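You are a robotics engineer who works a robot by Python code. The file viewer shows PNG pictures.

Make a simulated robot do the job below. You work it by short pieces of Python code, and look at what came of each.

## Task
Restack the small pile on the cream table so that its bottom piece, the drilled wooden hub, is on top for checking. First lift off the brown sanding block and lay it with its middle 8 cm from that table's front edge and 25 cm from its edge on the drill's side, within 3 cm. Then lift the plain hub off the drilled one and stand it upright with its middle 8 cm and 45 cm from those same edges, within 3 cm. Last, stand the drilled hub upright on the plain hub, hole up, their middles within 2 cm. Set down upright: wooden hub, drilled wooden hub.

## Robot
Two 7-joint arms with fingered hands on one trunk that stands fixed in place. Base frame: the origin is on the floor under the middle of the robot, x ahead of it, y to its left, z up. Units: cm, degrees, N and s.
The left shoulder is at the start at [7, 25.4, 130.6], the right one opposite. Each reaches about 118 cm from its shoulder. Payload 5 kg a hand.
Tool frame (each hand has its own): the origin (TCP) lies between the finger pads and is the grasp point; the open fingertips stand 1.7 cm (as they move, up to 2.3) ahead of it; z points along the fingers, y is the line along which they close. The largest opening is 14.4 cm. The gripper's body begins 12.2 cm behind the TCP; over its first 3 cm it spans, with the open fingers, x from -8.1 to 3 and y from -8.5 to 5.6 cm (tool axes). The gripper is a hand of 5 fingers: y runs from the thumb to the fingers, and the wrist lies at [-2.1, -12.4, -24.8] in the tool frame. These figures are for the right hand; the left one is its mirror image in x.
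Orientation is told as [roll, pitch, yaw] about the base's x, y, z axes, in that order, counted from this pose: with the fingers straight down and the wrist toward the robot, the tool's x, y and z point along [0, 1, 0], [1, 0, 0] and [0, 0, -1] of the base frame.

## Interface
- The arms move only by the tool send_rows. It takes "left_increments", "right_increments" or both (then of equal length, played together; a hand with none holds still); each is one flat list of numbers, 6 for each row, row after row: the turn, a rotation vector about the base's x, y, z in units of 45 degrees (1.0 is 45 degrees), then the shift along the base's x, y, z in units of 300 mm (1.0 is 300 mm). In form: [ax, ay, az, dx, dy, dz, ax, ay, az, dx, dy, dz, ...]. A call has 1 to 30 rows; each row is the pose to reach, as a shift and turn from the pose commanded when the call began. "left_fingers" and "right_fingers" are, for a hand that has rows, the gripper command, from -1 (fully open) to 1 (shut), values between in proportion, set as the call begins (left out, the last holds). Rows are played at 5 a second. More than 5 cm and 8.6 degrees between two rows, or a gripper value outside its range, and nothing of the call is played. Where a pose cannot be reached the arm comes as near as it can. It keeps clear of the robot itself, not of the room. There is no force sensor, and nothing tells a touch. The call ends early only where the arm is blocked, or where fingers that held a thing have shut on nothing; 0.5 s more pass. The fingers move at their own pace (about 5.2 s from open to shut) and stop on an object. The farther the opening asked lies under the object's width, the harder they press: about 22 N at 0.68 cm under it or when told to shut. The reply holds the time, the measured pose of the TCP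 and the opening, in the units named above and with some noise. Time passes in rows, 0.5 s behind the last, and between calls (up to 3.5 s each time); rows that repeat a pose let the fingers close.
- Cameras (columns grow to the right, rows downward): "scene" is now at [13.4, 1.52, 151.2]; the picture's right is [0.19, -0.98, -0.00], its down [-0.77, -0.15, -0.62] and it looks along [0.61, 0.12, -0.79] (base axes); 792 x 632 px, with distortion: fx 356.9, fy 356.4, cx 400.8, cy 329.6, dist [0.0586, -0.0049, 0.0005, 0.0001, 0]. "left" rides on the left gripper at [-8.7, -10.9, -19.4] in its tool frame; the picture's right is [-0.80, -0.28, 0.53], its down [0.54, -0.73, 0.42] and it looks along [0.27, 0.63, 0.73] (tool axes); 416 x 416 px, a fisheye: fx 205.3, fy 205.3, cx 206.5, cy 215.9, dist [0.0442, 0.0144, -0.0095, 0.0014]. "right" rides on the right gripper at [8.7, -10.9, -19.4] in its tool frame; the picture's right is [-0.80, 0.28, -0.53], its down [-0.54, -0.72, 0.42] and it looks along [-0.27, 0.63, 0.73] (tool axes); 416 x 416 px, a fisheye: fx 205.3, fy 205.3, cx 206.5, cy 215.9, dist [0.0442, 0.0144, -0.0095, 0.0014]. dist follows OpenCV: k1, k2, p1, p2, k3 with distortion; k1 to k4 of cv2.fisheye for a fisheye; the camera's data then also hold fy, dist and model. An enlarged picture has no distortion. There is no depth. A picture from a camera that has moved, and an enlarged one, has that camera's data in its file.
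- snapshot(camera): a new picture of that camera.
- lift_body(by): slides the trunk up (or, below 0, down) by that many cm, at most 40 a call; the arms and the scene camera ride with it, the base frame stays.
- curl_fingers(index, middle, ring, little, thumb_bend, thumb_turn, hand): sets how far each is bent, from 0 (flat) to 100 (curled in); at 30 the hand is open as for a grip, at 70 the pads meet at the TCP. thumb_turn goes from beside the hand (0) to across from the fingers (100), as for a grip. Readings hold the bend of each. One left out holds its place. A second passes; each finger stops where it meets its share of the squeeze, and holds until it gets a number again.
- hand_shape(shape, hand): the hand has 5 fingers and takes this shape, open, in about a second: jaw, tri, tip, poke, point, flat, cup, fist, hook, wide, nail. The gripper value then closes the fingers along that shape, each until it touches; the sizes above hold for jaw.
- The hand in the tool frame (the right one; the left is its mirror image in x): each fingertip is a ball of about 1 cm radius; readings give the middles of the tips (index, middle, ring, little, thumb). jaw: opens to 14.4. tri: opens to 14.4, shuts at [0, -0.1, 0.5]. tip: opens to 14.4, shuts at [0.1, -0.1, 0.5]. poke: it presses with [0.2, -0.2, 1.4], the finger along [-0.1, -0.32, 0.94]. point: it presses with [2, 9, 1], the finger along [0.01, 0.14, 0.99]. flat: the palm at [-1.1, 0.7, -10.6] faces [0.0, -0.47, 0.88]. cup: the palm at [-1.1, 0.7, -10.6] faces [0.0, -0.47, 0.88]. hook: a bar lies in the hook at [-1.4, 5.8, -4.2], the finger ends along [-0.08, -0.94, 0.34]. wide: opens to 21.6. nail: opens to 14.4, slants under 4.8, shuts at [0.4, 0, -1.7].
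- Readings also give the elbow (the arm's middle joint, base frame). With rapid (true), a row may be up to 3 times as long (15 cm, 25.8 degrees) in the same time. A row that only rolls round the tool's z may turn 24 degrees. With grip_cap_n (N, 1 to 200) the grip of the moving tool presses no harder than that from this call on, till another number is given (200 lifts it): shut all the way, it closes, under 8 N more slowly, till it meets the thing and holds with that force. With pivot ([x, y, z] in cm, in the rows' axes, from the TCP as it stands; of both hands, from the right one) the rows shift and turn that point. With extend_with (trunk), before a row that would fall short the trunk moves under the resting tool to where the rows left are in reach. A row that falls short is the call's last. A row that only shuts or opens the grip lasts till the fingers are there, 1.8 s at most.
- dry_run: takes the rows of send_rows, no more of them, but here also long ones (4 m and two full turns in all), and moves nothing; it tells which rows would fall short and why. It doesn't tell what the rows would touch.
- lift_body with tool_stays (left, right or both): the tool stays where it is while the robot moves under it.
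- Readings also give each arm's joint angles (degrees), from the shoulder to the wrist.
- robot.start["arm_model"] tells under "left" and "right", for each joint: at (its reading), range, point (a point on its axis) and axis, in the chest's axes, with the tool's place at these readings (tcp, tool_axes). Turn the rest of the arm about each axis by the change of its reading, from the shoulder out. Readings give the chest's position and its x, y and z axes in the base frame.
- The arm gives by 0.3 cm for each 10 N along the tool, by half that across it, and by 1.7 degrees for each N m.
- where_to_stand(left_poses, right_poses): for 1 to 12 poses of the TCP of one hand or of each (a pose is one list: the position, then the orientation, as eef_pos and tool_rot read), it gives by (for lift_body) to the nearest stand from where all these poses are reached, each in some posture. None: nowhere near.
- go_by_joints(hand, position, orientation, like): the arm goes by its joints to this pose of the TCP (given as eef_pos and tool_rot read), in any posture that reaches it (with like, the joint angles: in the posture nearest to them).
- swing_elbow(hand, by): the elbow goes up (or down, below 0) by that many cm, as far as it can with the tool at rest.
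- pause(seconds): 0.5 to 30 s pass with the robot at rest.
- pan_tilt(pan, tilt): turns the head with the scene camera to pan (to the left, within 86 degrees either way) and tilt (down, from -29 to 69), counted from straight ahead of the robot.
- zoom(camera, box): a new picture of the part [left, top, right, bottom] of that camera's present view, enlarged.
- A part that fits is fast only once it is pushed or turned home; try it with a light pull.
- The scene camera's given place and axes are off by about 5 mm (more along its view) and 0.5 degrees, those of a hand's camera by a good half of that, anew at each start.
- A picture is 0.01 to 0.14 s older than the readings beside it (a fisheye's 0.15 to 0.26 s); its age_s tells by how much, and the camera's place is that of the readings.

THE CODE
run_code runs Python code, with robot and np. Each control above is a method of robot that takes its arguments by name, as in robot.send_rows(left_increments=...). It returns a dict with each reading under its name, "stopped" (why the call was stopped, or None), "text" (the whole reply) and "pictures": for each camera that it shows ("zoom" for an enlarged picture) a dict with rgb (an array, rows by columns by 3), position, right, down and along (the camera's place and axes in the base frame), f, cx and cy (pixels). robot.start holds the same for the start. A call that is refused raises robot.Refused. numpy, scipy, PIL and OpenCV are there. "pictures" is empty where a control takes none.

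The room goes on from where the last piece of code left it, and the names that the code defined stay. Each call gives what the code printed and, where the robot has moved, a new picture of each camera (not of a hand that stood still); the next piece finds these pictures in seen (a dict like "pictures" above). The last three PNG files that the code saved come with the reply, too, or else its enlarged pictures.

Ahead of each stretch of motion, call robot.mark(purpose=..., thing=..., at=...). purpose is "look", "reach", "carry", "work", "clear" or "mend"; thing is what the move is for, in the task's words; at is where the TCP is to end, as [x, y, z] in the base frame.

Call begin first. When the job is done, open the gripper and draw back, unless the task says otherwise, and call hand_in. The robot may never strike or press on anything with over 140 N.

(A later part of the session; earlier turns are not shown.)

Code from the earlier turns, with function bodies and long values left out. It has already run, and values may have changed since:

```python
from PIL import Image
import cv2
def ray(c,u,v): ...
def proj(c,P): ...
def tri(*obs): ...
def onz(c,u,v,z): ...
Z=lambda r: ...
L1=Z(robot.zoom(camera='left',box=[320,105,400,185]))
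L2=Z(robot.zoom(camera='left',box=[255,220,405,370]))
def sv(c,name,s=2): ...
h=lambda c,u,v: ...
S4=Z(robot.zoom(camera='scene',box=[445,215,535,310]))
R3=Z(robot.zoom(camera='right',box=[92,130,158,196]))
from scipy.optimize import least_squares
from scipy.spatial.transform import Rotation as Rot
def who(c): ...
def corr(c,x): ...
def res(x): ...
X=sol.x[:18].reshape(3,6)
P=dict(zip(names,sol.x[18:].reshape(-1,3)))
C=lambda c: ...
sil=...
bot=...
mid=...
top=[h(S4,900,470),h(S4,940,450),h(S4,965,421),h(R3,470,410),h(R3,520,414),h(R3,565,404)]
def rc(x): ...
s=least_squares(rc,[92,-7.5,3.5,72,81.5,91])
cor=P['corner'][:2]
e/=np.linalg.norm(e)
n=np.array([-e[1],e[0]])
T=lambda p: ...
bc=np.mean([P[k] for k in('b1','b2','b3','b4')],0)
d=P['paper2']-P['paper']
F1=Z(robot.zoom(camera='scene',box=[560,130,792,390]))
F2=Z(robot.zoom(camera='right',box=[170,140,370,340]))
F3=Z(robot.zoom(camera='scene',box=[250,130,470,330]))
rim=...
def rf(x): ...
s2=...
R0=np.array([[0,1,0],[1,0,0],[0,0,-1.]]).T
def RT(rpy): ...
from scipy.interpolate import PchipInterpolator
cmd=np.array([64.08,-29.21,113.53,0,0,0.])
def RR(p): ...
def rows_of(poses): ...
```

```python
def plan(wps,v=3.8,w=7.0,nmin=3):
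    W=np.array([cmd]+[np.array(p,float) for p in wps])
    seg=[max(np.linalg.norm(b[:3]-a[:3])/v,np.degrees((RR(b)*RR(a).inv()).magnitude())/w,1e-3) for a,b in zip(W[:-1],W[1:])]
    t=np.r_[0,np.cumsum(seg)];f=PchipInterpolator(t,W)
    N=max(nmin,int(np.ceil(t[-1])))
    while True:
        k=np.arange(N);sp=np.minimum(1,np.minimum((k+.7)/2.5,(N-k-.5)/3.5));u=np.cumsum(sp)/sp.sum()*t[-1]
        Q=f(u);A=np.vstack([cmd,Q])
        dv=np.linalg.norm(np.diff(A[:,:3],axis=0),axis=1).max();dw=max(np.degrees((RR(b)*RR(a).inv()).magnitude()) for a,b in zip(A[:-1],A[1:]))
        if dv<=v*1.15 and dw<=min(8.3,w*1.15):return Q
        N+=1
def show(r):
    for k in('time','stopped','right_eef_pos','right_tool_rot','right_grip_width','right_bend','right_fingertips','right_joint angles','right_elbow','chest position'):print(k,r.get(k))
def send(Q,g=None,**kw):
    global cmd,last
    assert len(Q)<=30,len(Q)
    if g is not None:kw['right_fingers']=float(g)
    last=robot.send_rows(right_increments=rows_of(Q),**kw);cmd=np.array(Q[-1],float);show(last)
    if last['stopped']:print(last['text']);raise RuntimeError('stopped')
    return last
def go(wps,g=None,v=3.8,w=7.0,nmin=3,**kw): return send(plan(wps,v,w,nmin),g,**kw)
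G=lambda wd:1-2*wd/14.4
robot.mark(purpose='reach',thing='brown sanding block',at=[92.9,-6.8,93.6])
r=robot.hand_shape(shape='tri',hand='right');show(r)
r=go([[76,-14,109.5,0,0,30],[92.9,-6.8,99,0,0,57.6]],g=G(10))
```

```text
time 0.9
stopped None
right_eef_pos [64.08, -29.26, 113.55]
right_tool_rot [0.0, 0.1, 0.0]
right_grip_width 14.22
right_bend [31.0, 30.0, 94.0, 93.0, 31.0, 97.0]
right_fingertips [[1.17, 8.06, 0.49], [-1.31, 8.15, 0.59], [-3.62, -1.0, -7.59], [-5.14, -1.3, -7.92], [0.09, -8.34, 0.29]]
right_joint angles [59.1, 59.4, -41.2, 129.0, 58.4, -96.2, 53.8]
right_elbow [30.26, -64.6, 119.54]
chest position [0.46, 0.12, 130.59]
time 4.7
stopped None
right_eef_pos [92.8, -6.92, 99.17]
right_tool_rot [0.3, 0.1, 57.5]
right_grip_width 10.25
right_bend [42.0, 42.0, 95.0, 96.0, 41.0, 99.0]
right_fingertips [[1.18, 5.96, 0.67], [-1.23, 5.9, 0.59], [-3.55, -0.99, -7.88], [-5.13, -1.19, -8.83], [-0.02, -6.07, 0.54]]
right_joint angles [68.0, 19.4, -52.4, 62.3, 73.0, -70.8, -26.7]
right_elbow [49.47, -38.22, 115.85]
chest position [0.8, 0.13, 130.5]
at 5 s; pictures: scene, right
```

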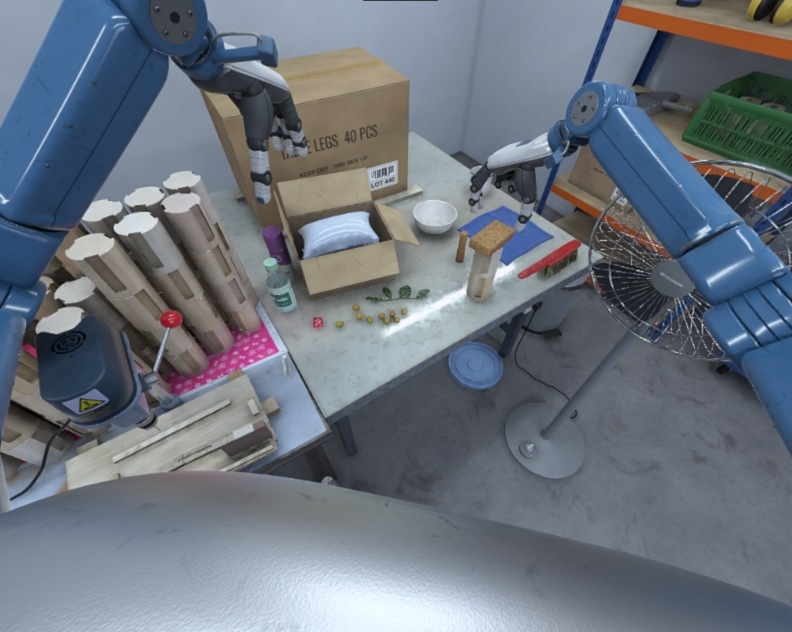

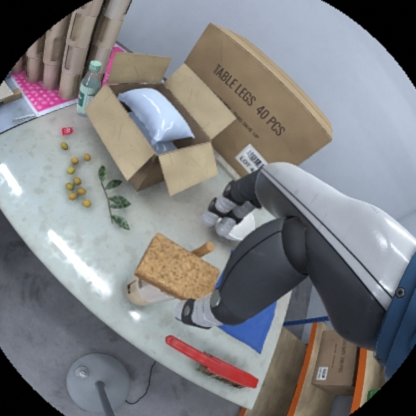

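```python
def tips(r):
    return np.array(r['right_eef_pos'])+np.array(r['right_fingertips'])@RT(r['right_tool_rot']).T
def circ(c,z,r=3.48):
    a=np.linspace(0,2*np.pi,48);return np.c_[c[0]+r*np.cos(a),c[1]+r*np.sin(a),np.full(48,z)]
def ov(c,name,lines=(),dots=(),s=2):
    im=cv2.resize(c['rgb'],None,fx=s,fy=s,interpolation=cv2.INTER_CUBIC)
    for L in lines:
        cv2.polylines(im,[np.round(proj(c,L)*s+(s-1)/2).astype(np.int32)],False,(0,255,0),1,cv2.LINE_AA)
    for p in dots:
        cv2.circle(im,tuple(int(a) for a in np.round(proj(c,p)[0]*s+(s-1)/2)),3,(255,0,0),-1)
    Image.fromarray(im).save(name)
pile=s.x[:2].copy()
blk=np.array([P[k] for k in('b1','b2','b3','b4','b1')])
Ra=Z(robot.zoom(camera='right',box=[105,185,255,335]));Sa=Z(robot.zoom(camera='scene',box=[430,160,570,310]))
Ls=[blk,circ(pile,71.9),circ(pile,81.3)]
D=list(tips(last)[[0,1,4]])+[P['peg'],P['paper'],P['paper2']]
ov(Ra,'a.png',Ls,D);ov(corr(Sa,X[0]),'b.png',Ls,D)
Rb=Z(robot.zoom(camera='right',box=[0,115,170,285]))
edge=np.array([np.r_[cor+40*n,71.8],np.r_[cor,71.8],np.r_[cor+60*e,71.8]])
ov(Rb,'c.png',[edge],[P[k] for k in('ol1','ol2','ol3','ol4','stem','leaf','leaf2')])
```

```text
at 5 s; pictures: a.png, b.png, c.png
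```

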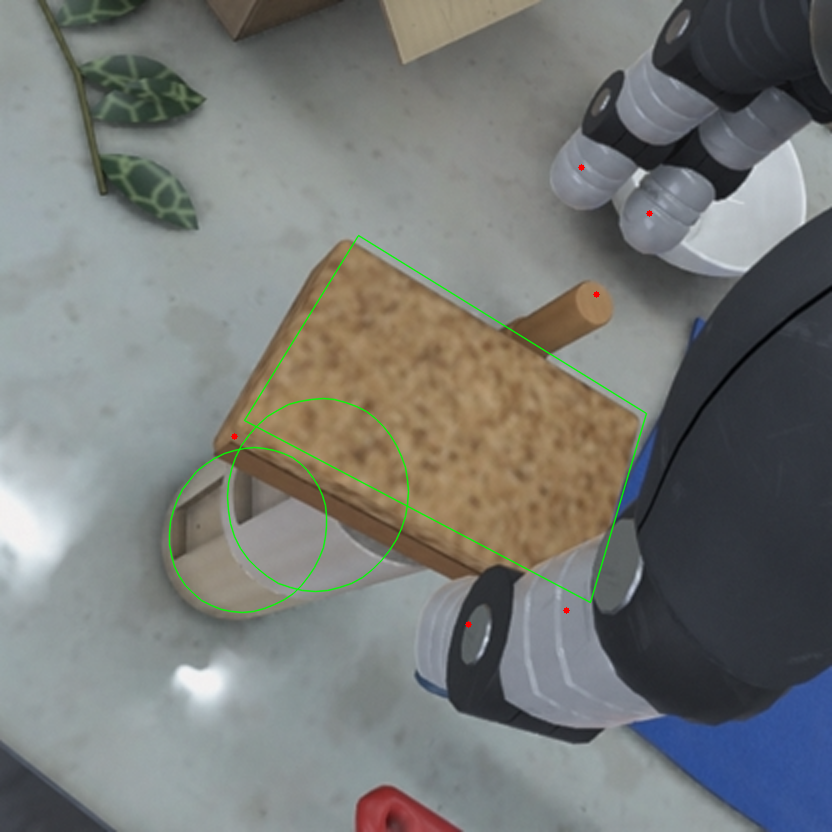

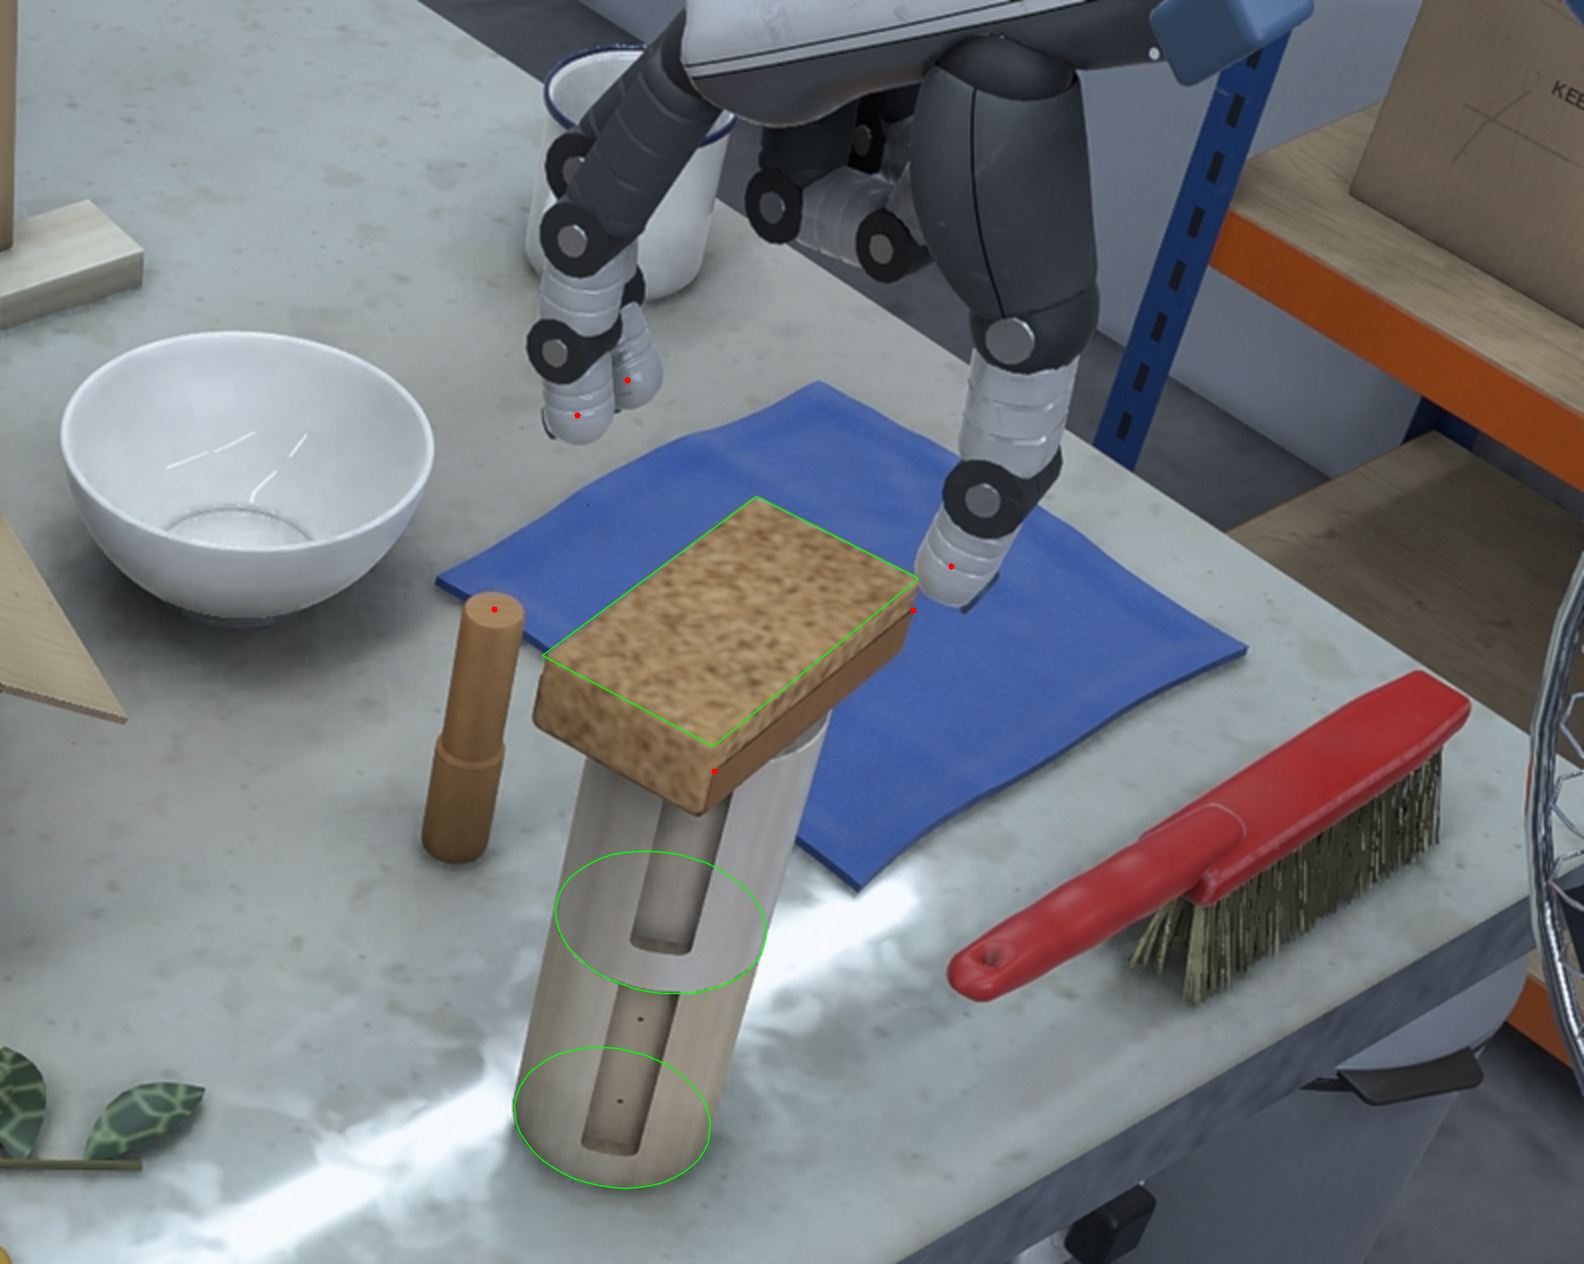

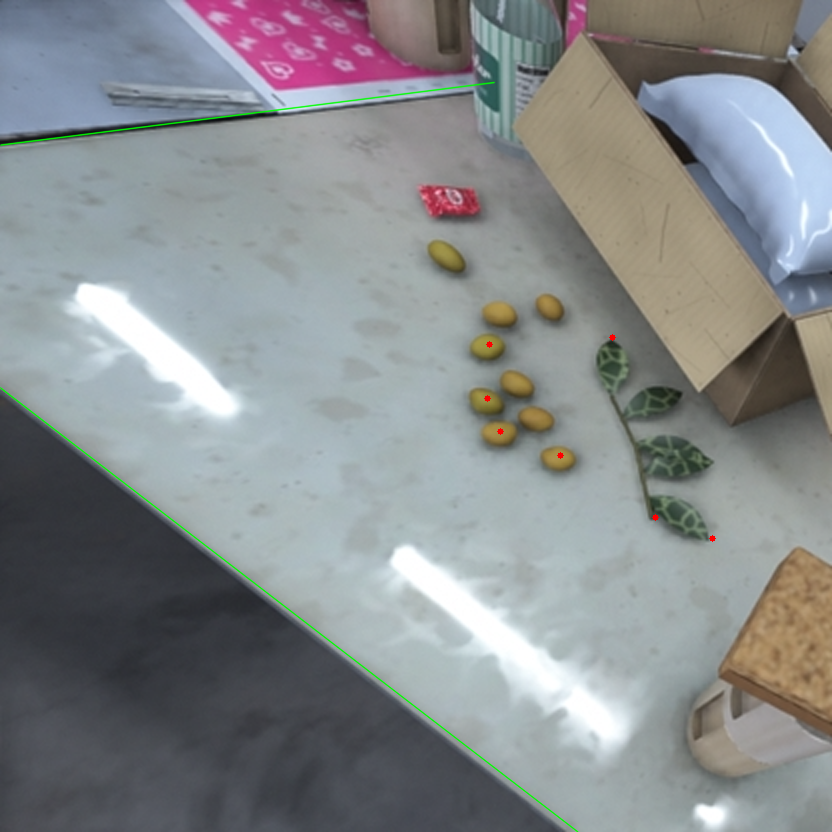

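```python
r=go([[93.0,-6.95,92.85,0,0,57.6]],v=2.5)
r=send([cmd]*5,g=1,grip_cap_n=12)
Sa=Z(robot.zoom(camera='scene',box=[430,170,570,310]))
```

```text
time 5.9
stopped None
right_eef_pos [92.86, -7.07, 92.77]
right_tool_rot [0.2, 0.1, 57.5]
right_grip_width 10.25
right_bend [42.0, 42.0, 95.0, 96.0, 41.0, 99.0]
right_fingertips [[1.18, 5.96, 0.67], [-1.23, 5.9, 0.59], [-3.55, -0.99, -7.88], [-5.13, -1.19, -8.83], [-0.02, -6.07, 0.54]]
right_joint angles [64.2, 18.7, -52.5, 59.9, 71.9, -67.1, -29.9]
right_elbow [48.89, -37.38, 112.83]
chest position [0.8, 0.13, 130.5]
time 9.2
stopped None
right_eef_pos [92.89, -7.08, 92.8]
right_tool_rot [0.0, 0.0, 57.5]
right_grip_width 5.37
right_bend [56.0, 57.0, 100.0, 100.0, 54.0, 100.0]
right_fingertips [[1.16, 3.5, 0.55], [-1.22, 3.27, 0.6], [-3.48, -0.82, -9.24], [-5.14, -0.79, -9.95], [0.0, -4.36, 0.41]]
right_joint angles [64.3, 18.7, -52.5, 60.0, 71.9, -67.0, -29.9]
right_elbow [49.04, -37.8, 113.06]
chest position [0.81, 0.13, 130.5]
at 9 s; pictures: scene, right, 039_zoom.png
```

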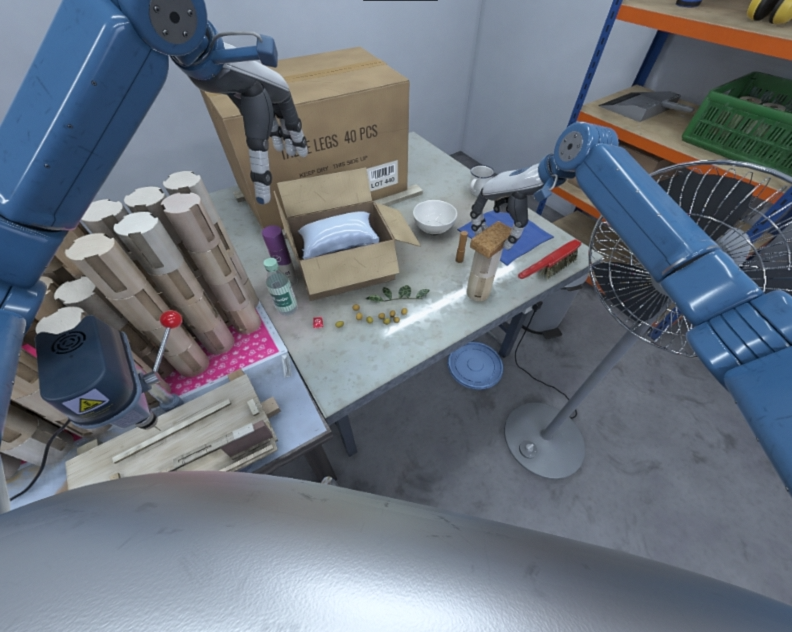

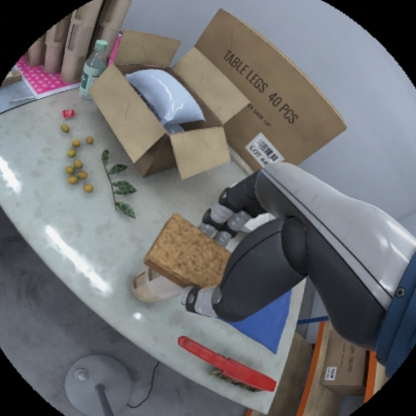

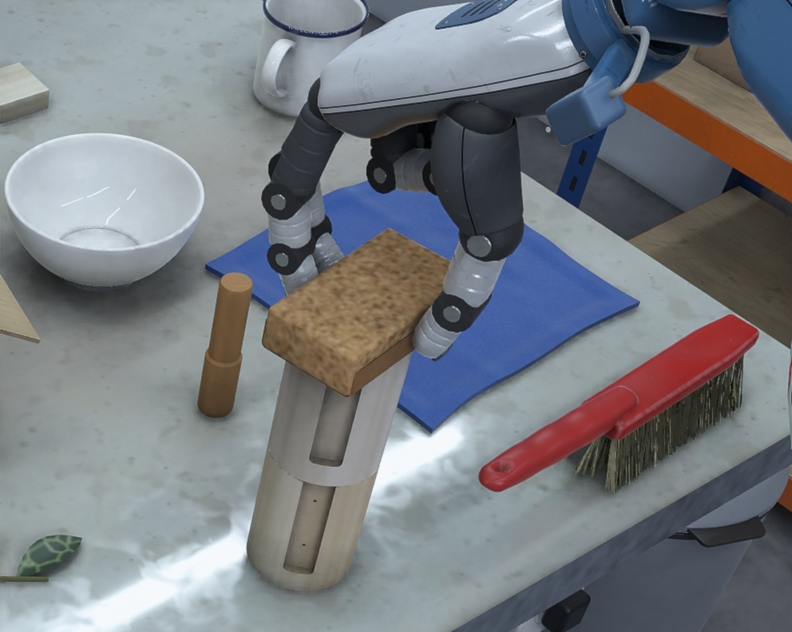

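```python
c0=robot.start['pictures']['right'];B0=np.array([c0['right'],c0['down'],c0['along']])
def CR(c):
    B=np.array([c['right'],c['down'],c['along']]);M=B.T@B0
    return corr(c,np.r_[M@X[1][:3],M@X[1][3:]])
CS=lambda c:corr(c,X[0])
Ra=CR(Z(robot.zoom(camera='right',box=[115,190,255,330])));Sa=CS(Z(robot.zoom(camera='scene',box=[445,200,535,305])))
D=list(tips(last)[[0,1,4]])+[P['peg'],P['paper'],P['paper2']]
ov(Ra,'a.png',Ls,D);ov(Sa,'b.png',Ls,D)
```

```text
at 9 s; pictures: a.png, b.png
```

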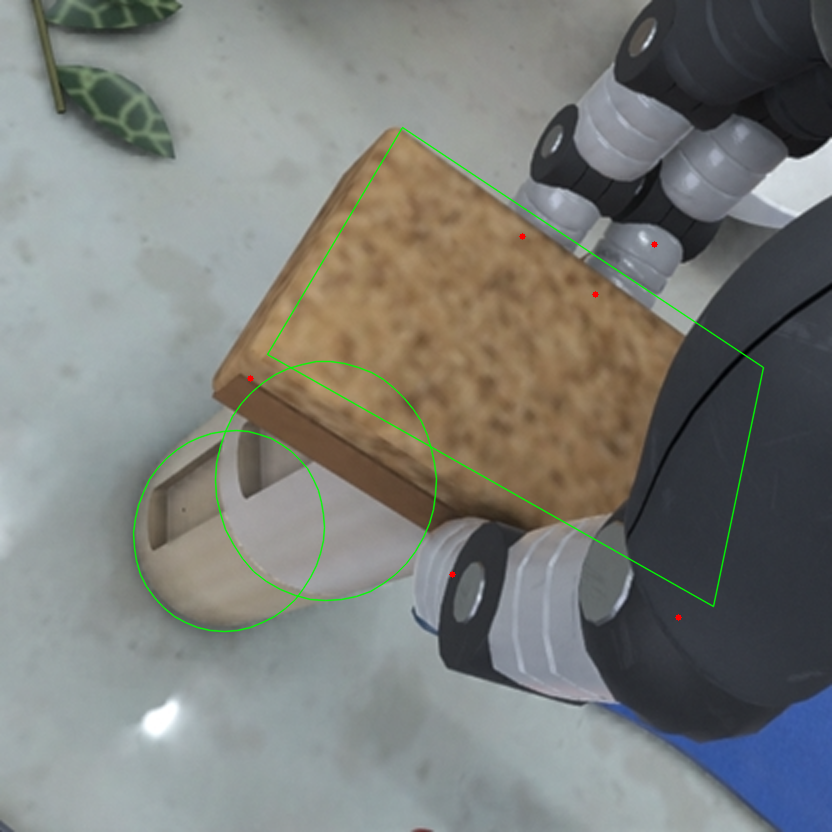

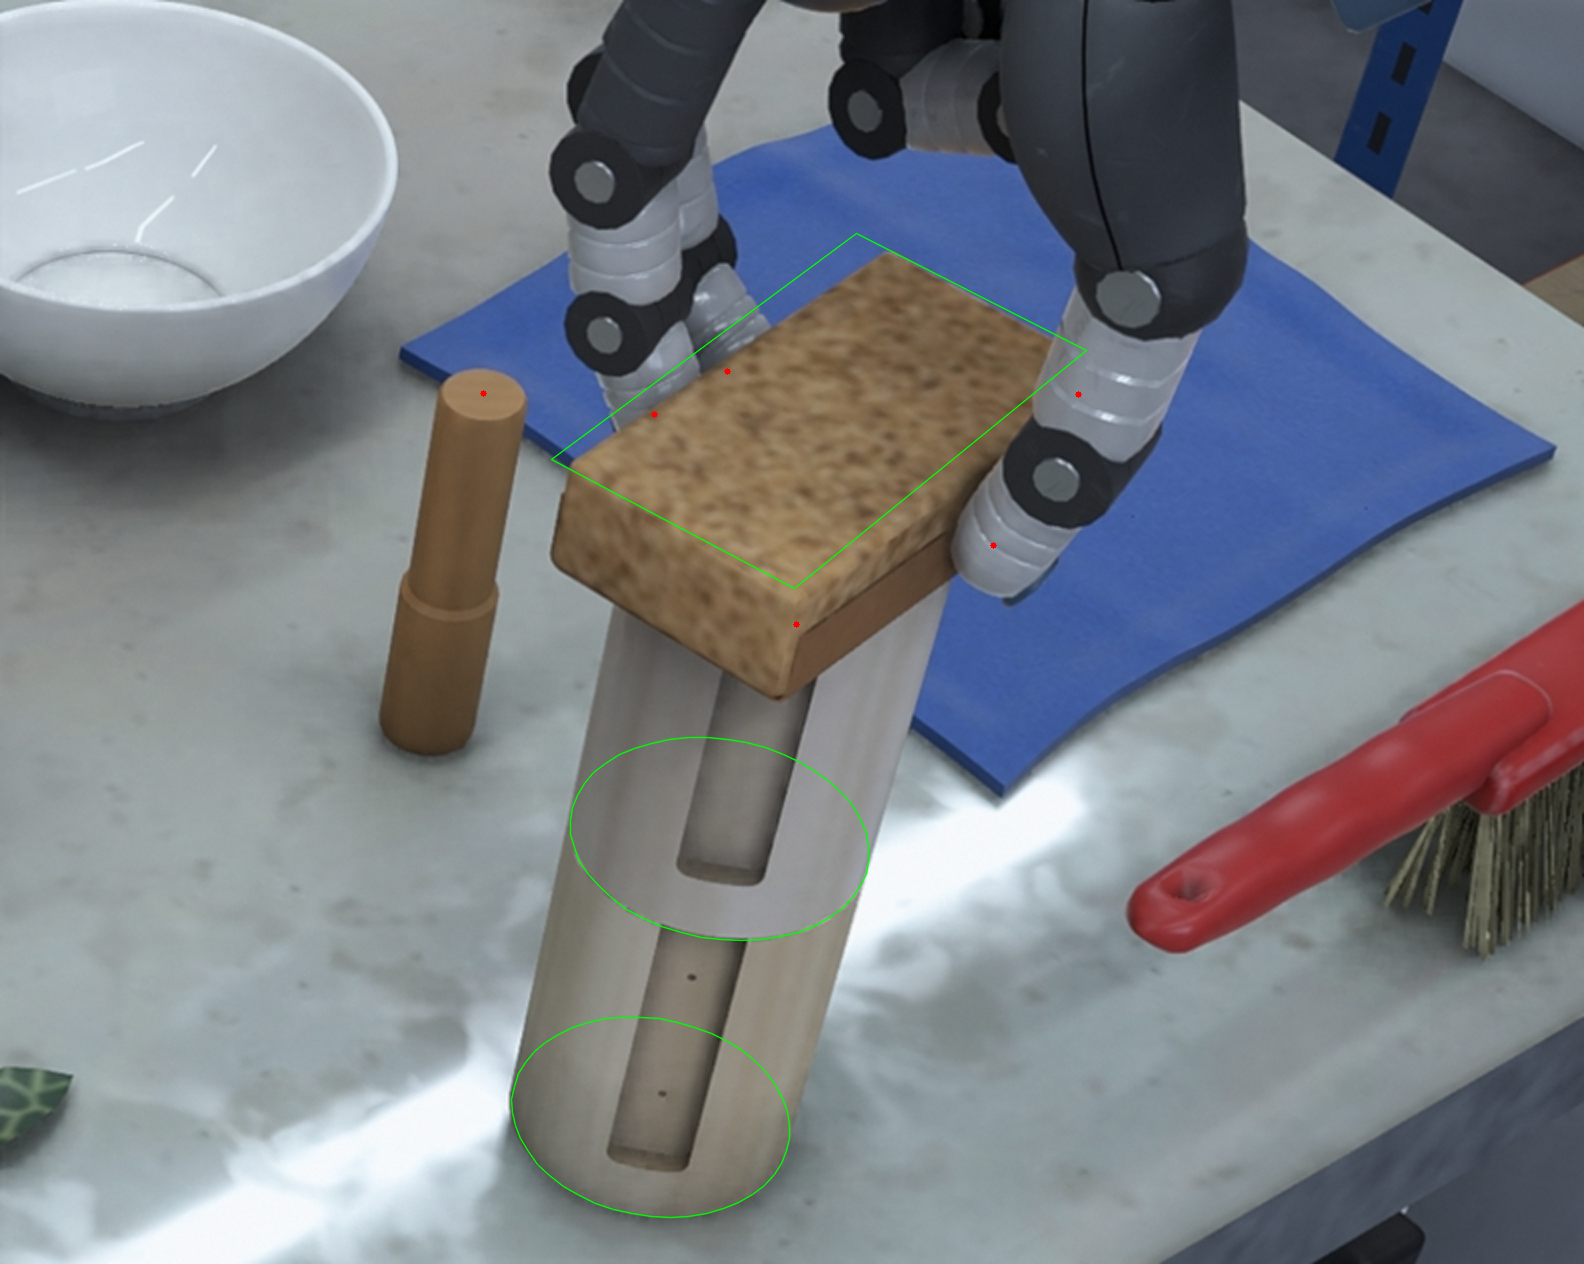

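```python
robot.mark(purpose='carry',thing='brown sanding block',at=[68.7,13.8,73.9])
r=go([[92.7,-6.7,96.5,0,0,57.6],[82,2,95.5,0,0,54],[70.5,12.2,84,0,0,49.5],[68.7,13.8,76,0,0,49]],v=3.4)
Ra=CR(Z(robot.zoom(camera='right',box=[105,170,275,340])));Sa=CS(Z(robot.zoom(camera='scene',box=[345,290,455,400])))
def rect(c,z,a=-45,L=11,W=6.3):
    u=np.array([np.cos(np.radians(a)),np.sin(np.radians(a))]);w=np.array([-u[1],u[0]])
    return np.array([np.r_[c+i*u*L/2+j*w*W/2,z] for i,j in((1,1),(1,-1),(-1,-1),(-1,1),(1,1))])
bt=cor+25*e+8*n;zz=last['right_eef_pos'][2]
Ls=[rect(bt,zz+.8),rect(bt,zz-2),edge];D=list(tips(last)[[0,1,4]])+[P[k] for k in('ol1','ol2','ol3','ol4')]
ov(Ra,'a.png',Ls,D);ov(Sa,'b.png',Ls,D)
```

```text
time 13.3
stopped None
right_eef_pos [68.69, 13.69, 76.16]
right_tool_rot [0.0, 0.2, 49.2]
right_grip_width 5.33
right_bend [56.0, 57.0, 100.0, 100.0, 54.0, 100.0]
right_fingertips [[1.16, 3.5, 0.55], [-1.22, 3.27, 0.6], [-3.6, -0.59, -9.27], [-5.31, -0.83, -10.12], [0.13, -4.33, 0.48]]
right_joint angles [45.0, 15.8, -67.4, 91.3, 36.7, -60.5, 16.9]
right_elbow [40.33, -35.17, 99.19]
chest position [0.81, 0.19, 130.48]
at 13 s; pictures: scene, right, a.png, b.png
```

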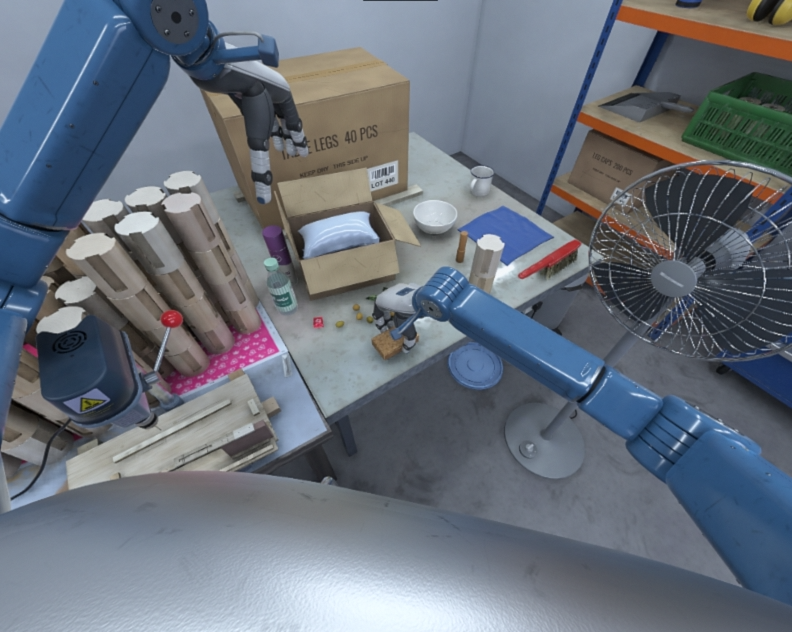

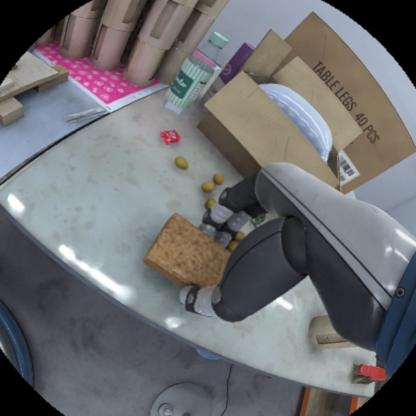

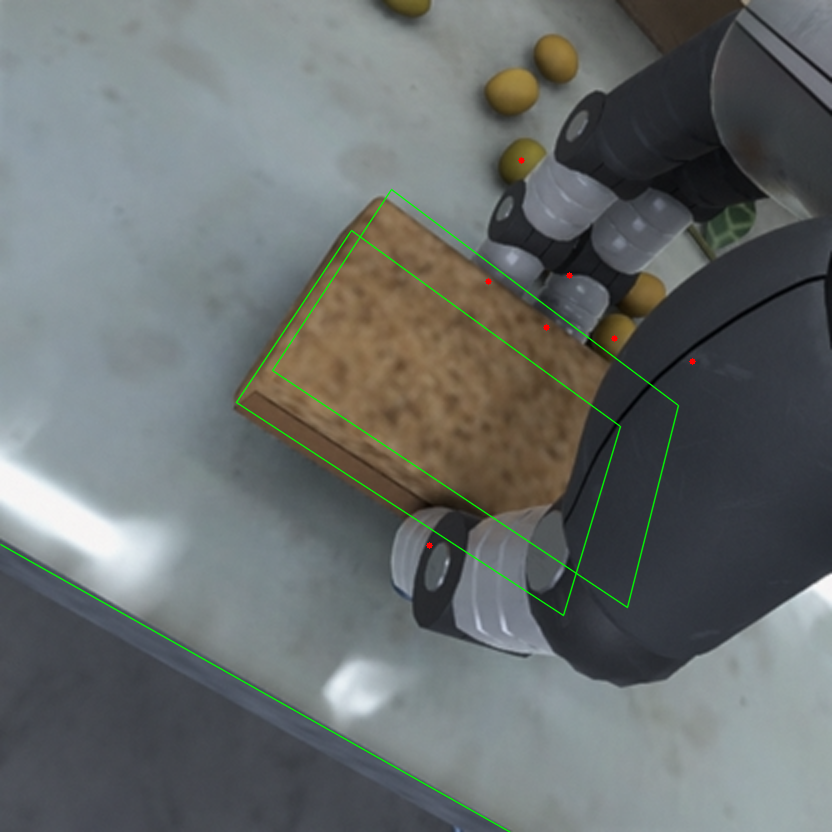

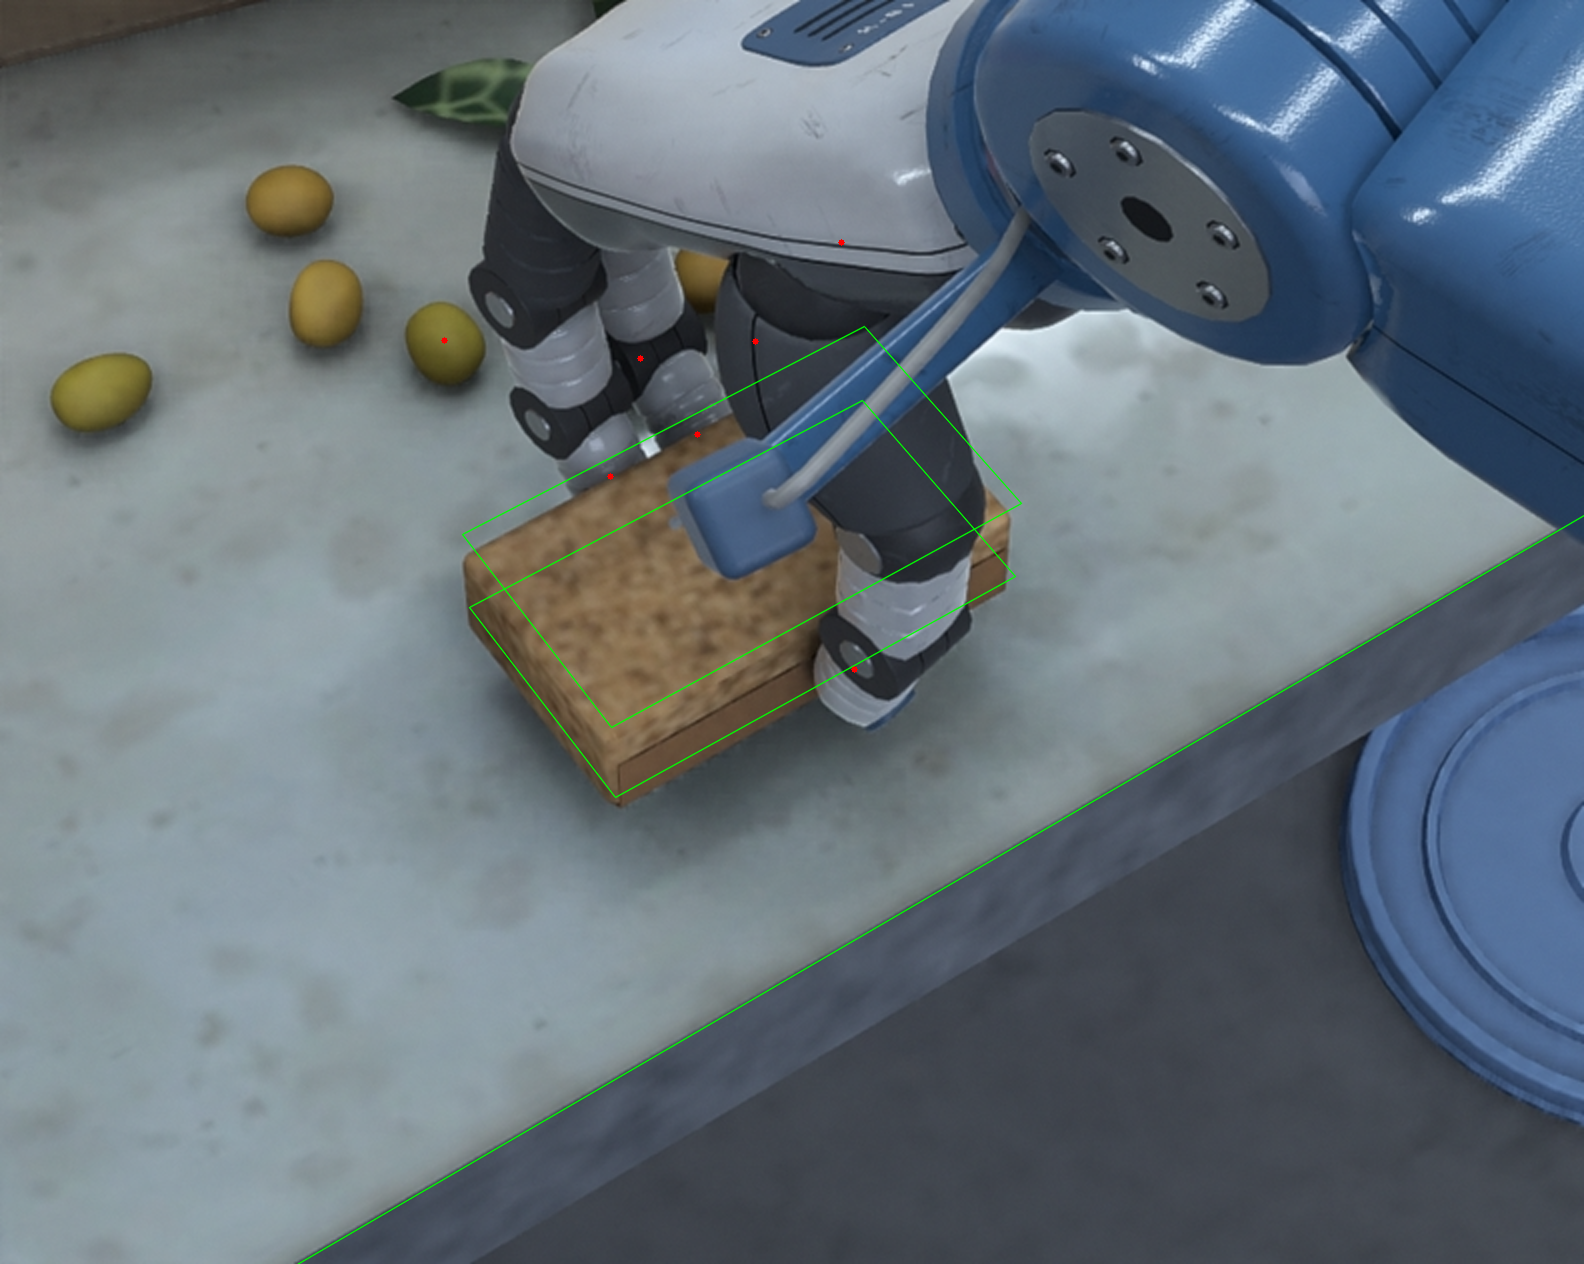

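```python
r=go([[68.8,13.9,73.75,0,0,49]],v=1.2)
robot.mark(purpose='clear',thing='brown sanding block',at=[68.8,13.9,80])
r=send([cmd],g=G(7.8))
Ra=CR(Z(robot.zoom(camera='right',box=[105,170,275,340])));Sb=CS(Z(robot.zoom(camera='scene',box=[445,205,535,305])))
Ls=[rect(bt,74.6),rect(bt,71.85),edge];D=list(tips(last)[[0,1,4]])+[P[k] for k in('ol1','ol2','ol3','ol4')]
ov(Ra,'a.png',Ls,D)
az=lambda c,a,z,r=3.48:np.array([c[0]+r*np.cos(np.radians(a)),c[1]+r*np.sin(np.radians(a)),z])
ov(Sb,'b.png',[circ(pile,90.82),circ(pile,81.3)],[az(pile,a,90.82) for a in(177,57,-63)])
```

```text
time 14.3
stopped None
right_eef_pos [68.68, 13.68, 73.93]
right_tool_rot [-0.1, 0.2, 49.3]
right_grip_width 5.33
right_bend [56.0, 57.0, 100.0, 100.0, 54.0, 100.0]
right_fingertips [[1.16, 3.5, 0.55], [-1.22, 3.27, 0.6], [-3.6, -0.59, -9.27], [-5.31, -0.83, -10.12], [0.13, -4.33, 0.48]]
right_joint angles [43.9, 15.3, -67.8, 89.1, 35.9, -58.4, 16.1]
right_elbow [40.04, -34.88, 98.3]
chest position [0.78, 0.18, 130.49]
time 16.0
stopped None
right_eef_pos [68.75, 13.8, 73.81]
right_tool_rot [0.1, 0.2, 49.3]
right_grip_width 7.85
right_bend [48.0, 48.0, 95.0, 97.0, 49.0, 100.0]
right_fingertips [[1.17, 4.89, 0.59], [-1.19, 4.87, 0.58], [-3.49, -0.97, -7.85], [-5.19, -1.1, -8.81], [0.05, -5.04, 0.51]]
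right_joint angles [43.9, 15.3, -67.8, 89.1, 35.9, -58.4, 16.1]
right_elbow [39.94, -34.62, 98.21]
chest position [0.81, 0.19, 130.48]
at 16 s; pictures: scene, right, a.png, b.png
```

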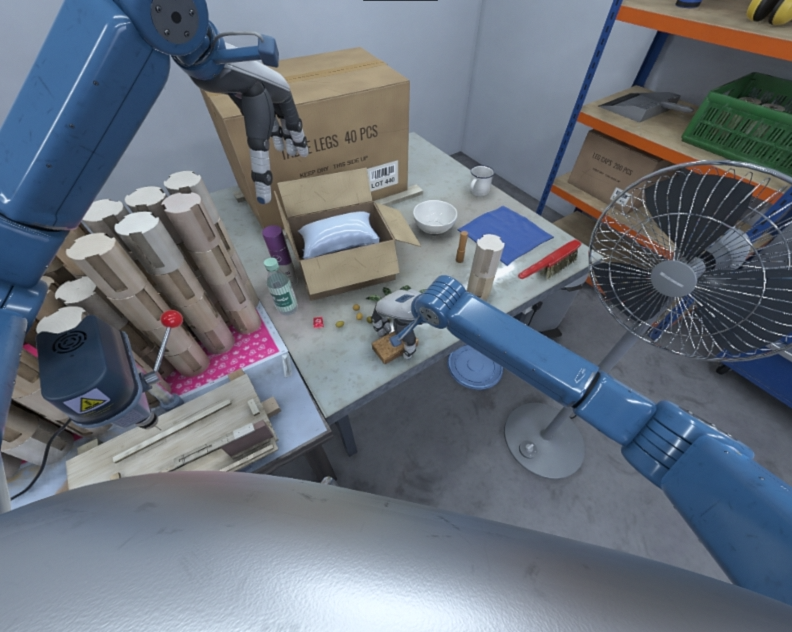

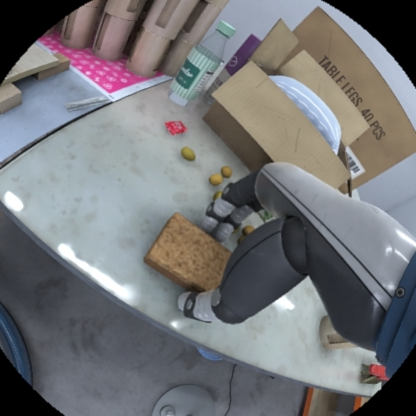

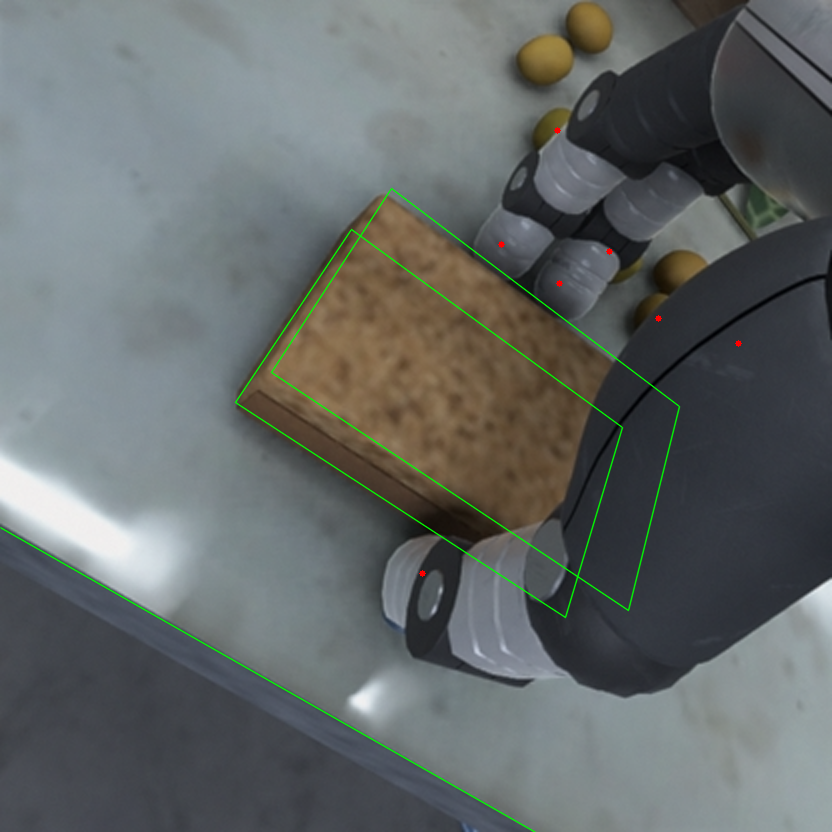

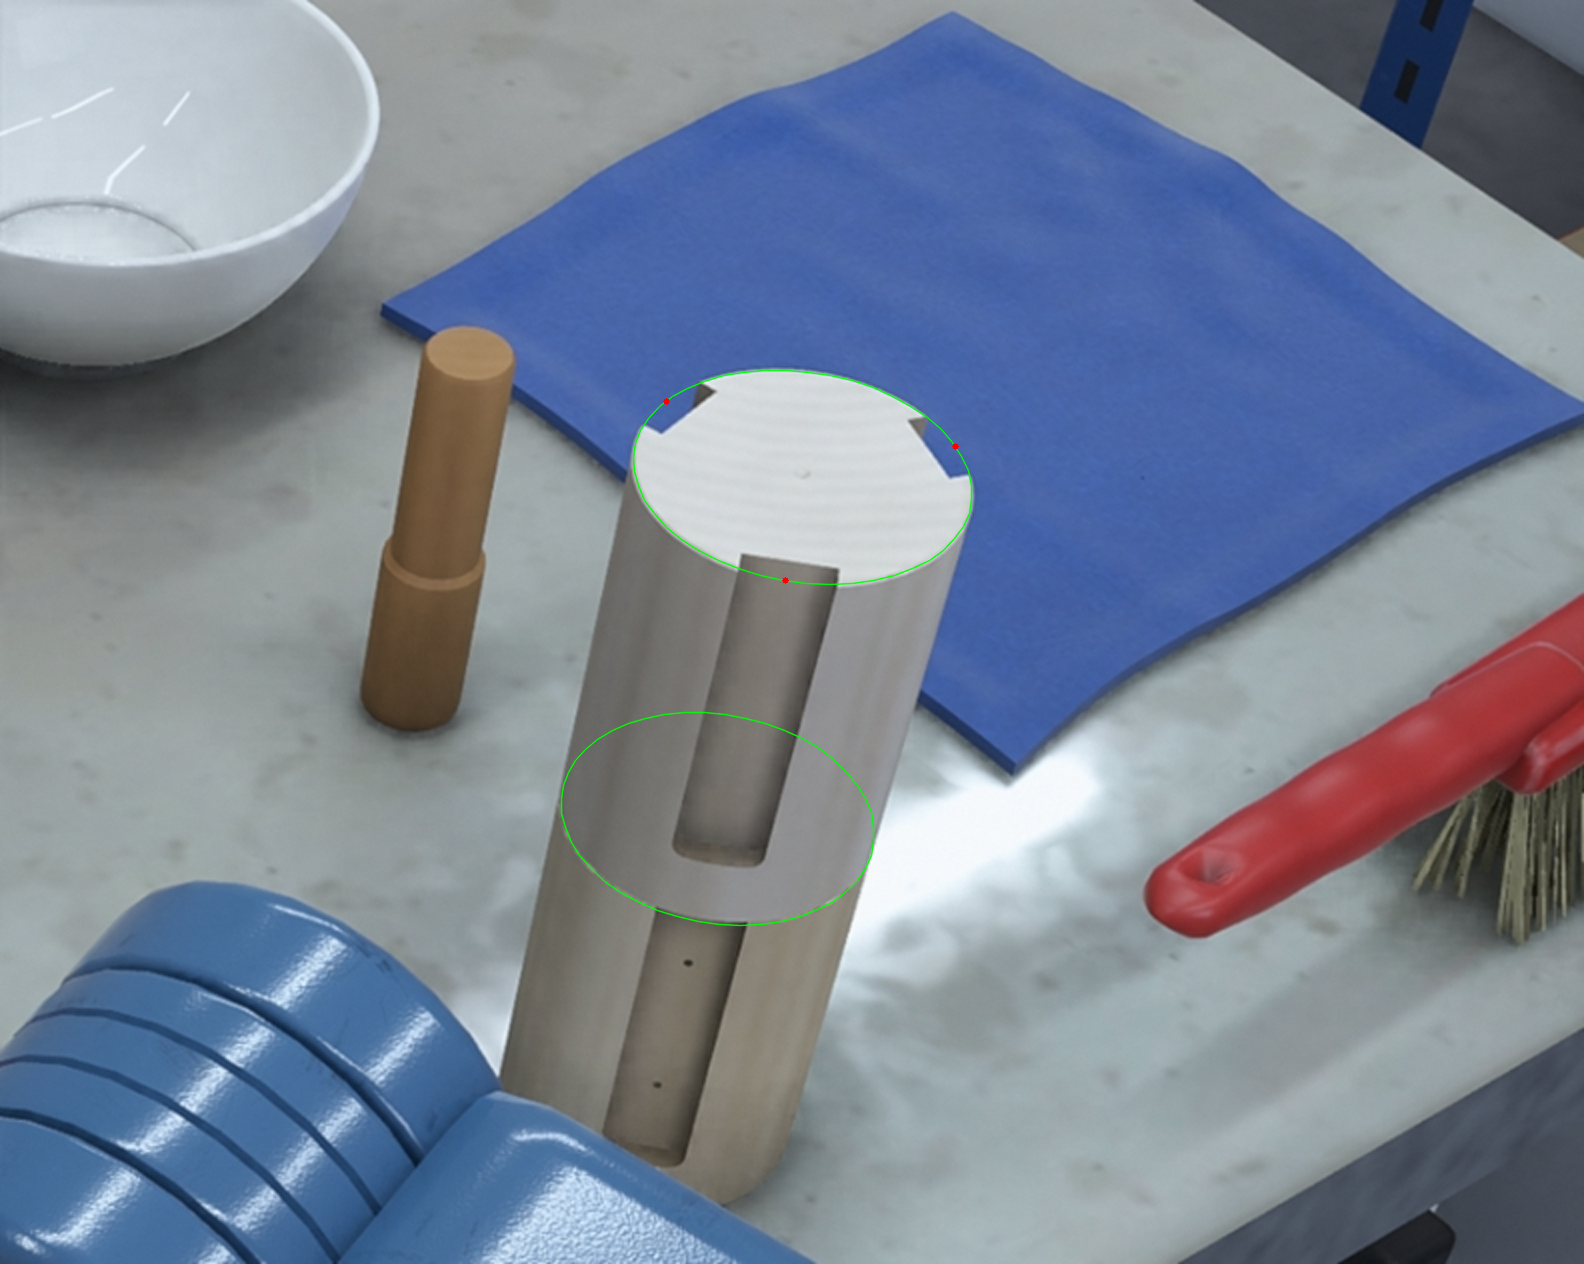

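```python
yv=np.array([np.cos(np.radians(20)),np.sin(np.radians(20))])
gp=pile+0.2*yv+[.1,.1]
robot.mark(purpose='reach',thing='plain wooden hub',at=[float(gp[0]),float(gp[1]),88.4])
r=go([[69.1,13.6,79.5,0,0,48],[77,6,93.5,0,0,35],[88,-3,97,0,0,23],[gp[0],gp[1],94,0,0,20]],g=G(8.6))
Ra=CR(Z(robot.zoom(camera='right',box=[115,190,255,330])));Sb=CS(Z(robot.zoom(camera='scene',box=[445,195,535,305])))
Ls=[circ(pile,90.82),circ(pile,81.3)];D=list(tips(last)[[0,1,4]]);D+=[np.r_[p[:2],90.82] for p in D]
ov(Ra,'a.png',Ls,D);ov(Sb,'b.png',Ls,D,1)
Sc=CS(Z(robot.zoom(camera='scene',box=[345,290,455,400])))
ov(Sc,'c.png',[rect(bt,74.6,W=6),edge],[P[k] for k in('ol1','ol2','ol3','ol4')],1)
```

```text
time 19.5
stopped None
right_eef_pos [93.16, -6.95, 94.09]
right_tool_rot [-0.1, 0.3, 20.1]
right_grip_width 8.6
right_bend [46.0, 46.0, 95.0, 96.0, 46.0, 99.0]
right_fingertips [[1.32, 5.29, 0.56], [-1.16, 5.32, 0.64], [-3.49, -0.97, -7.85], [-5.26, -1.24, -8.84], [0.01, -5.45, 0.52]]
right_joint angles [60.9, 19.5, -52.7, 73.5, 42.1, -69.8, 20.8]
right_elbow [47.53, -38.63, 110.42]
chest position [0.83, 0.21, 130.6]
at 19 s; pictures: scene, right, a.png, b.png, c.png
```

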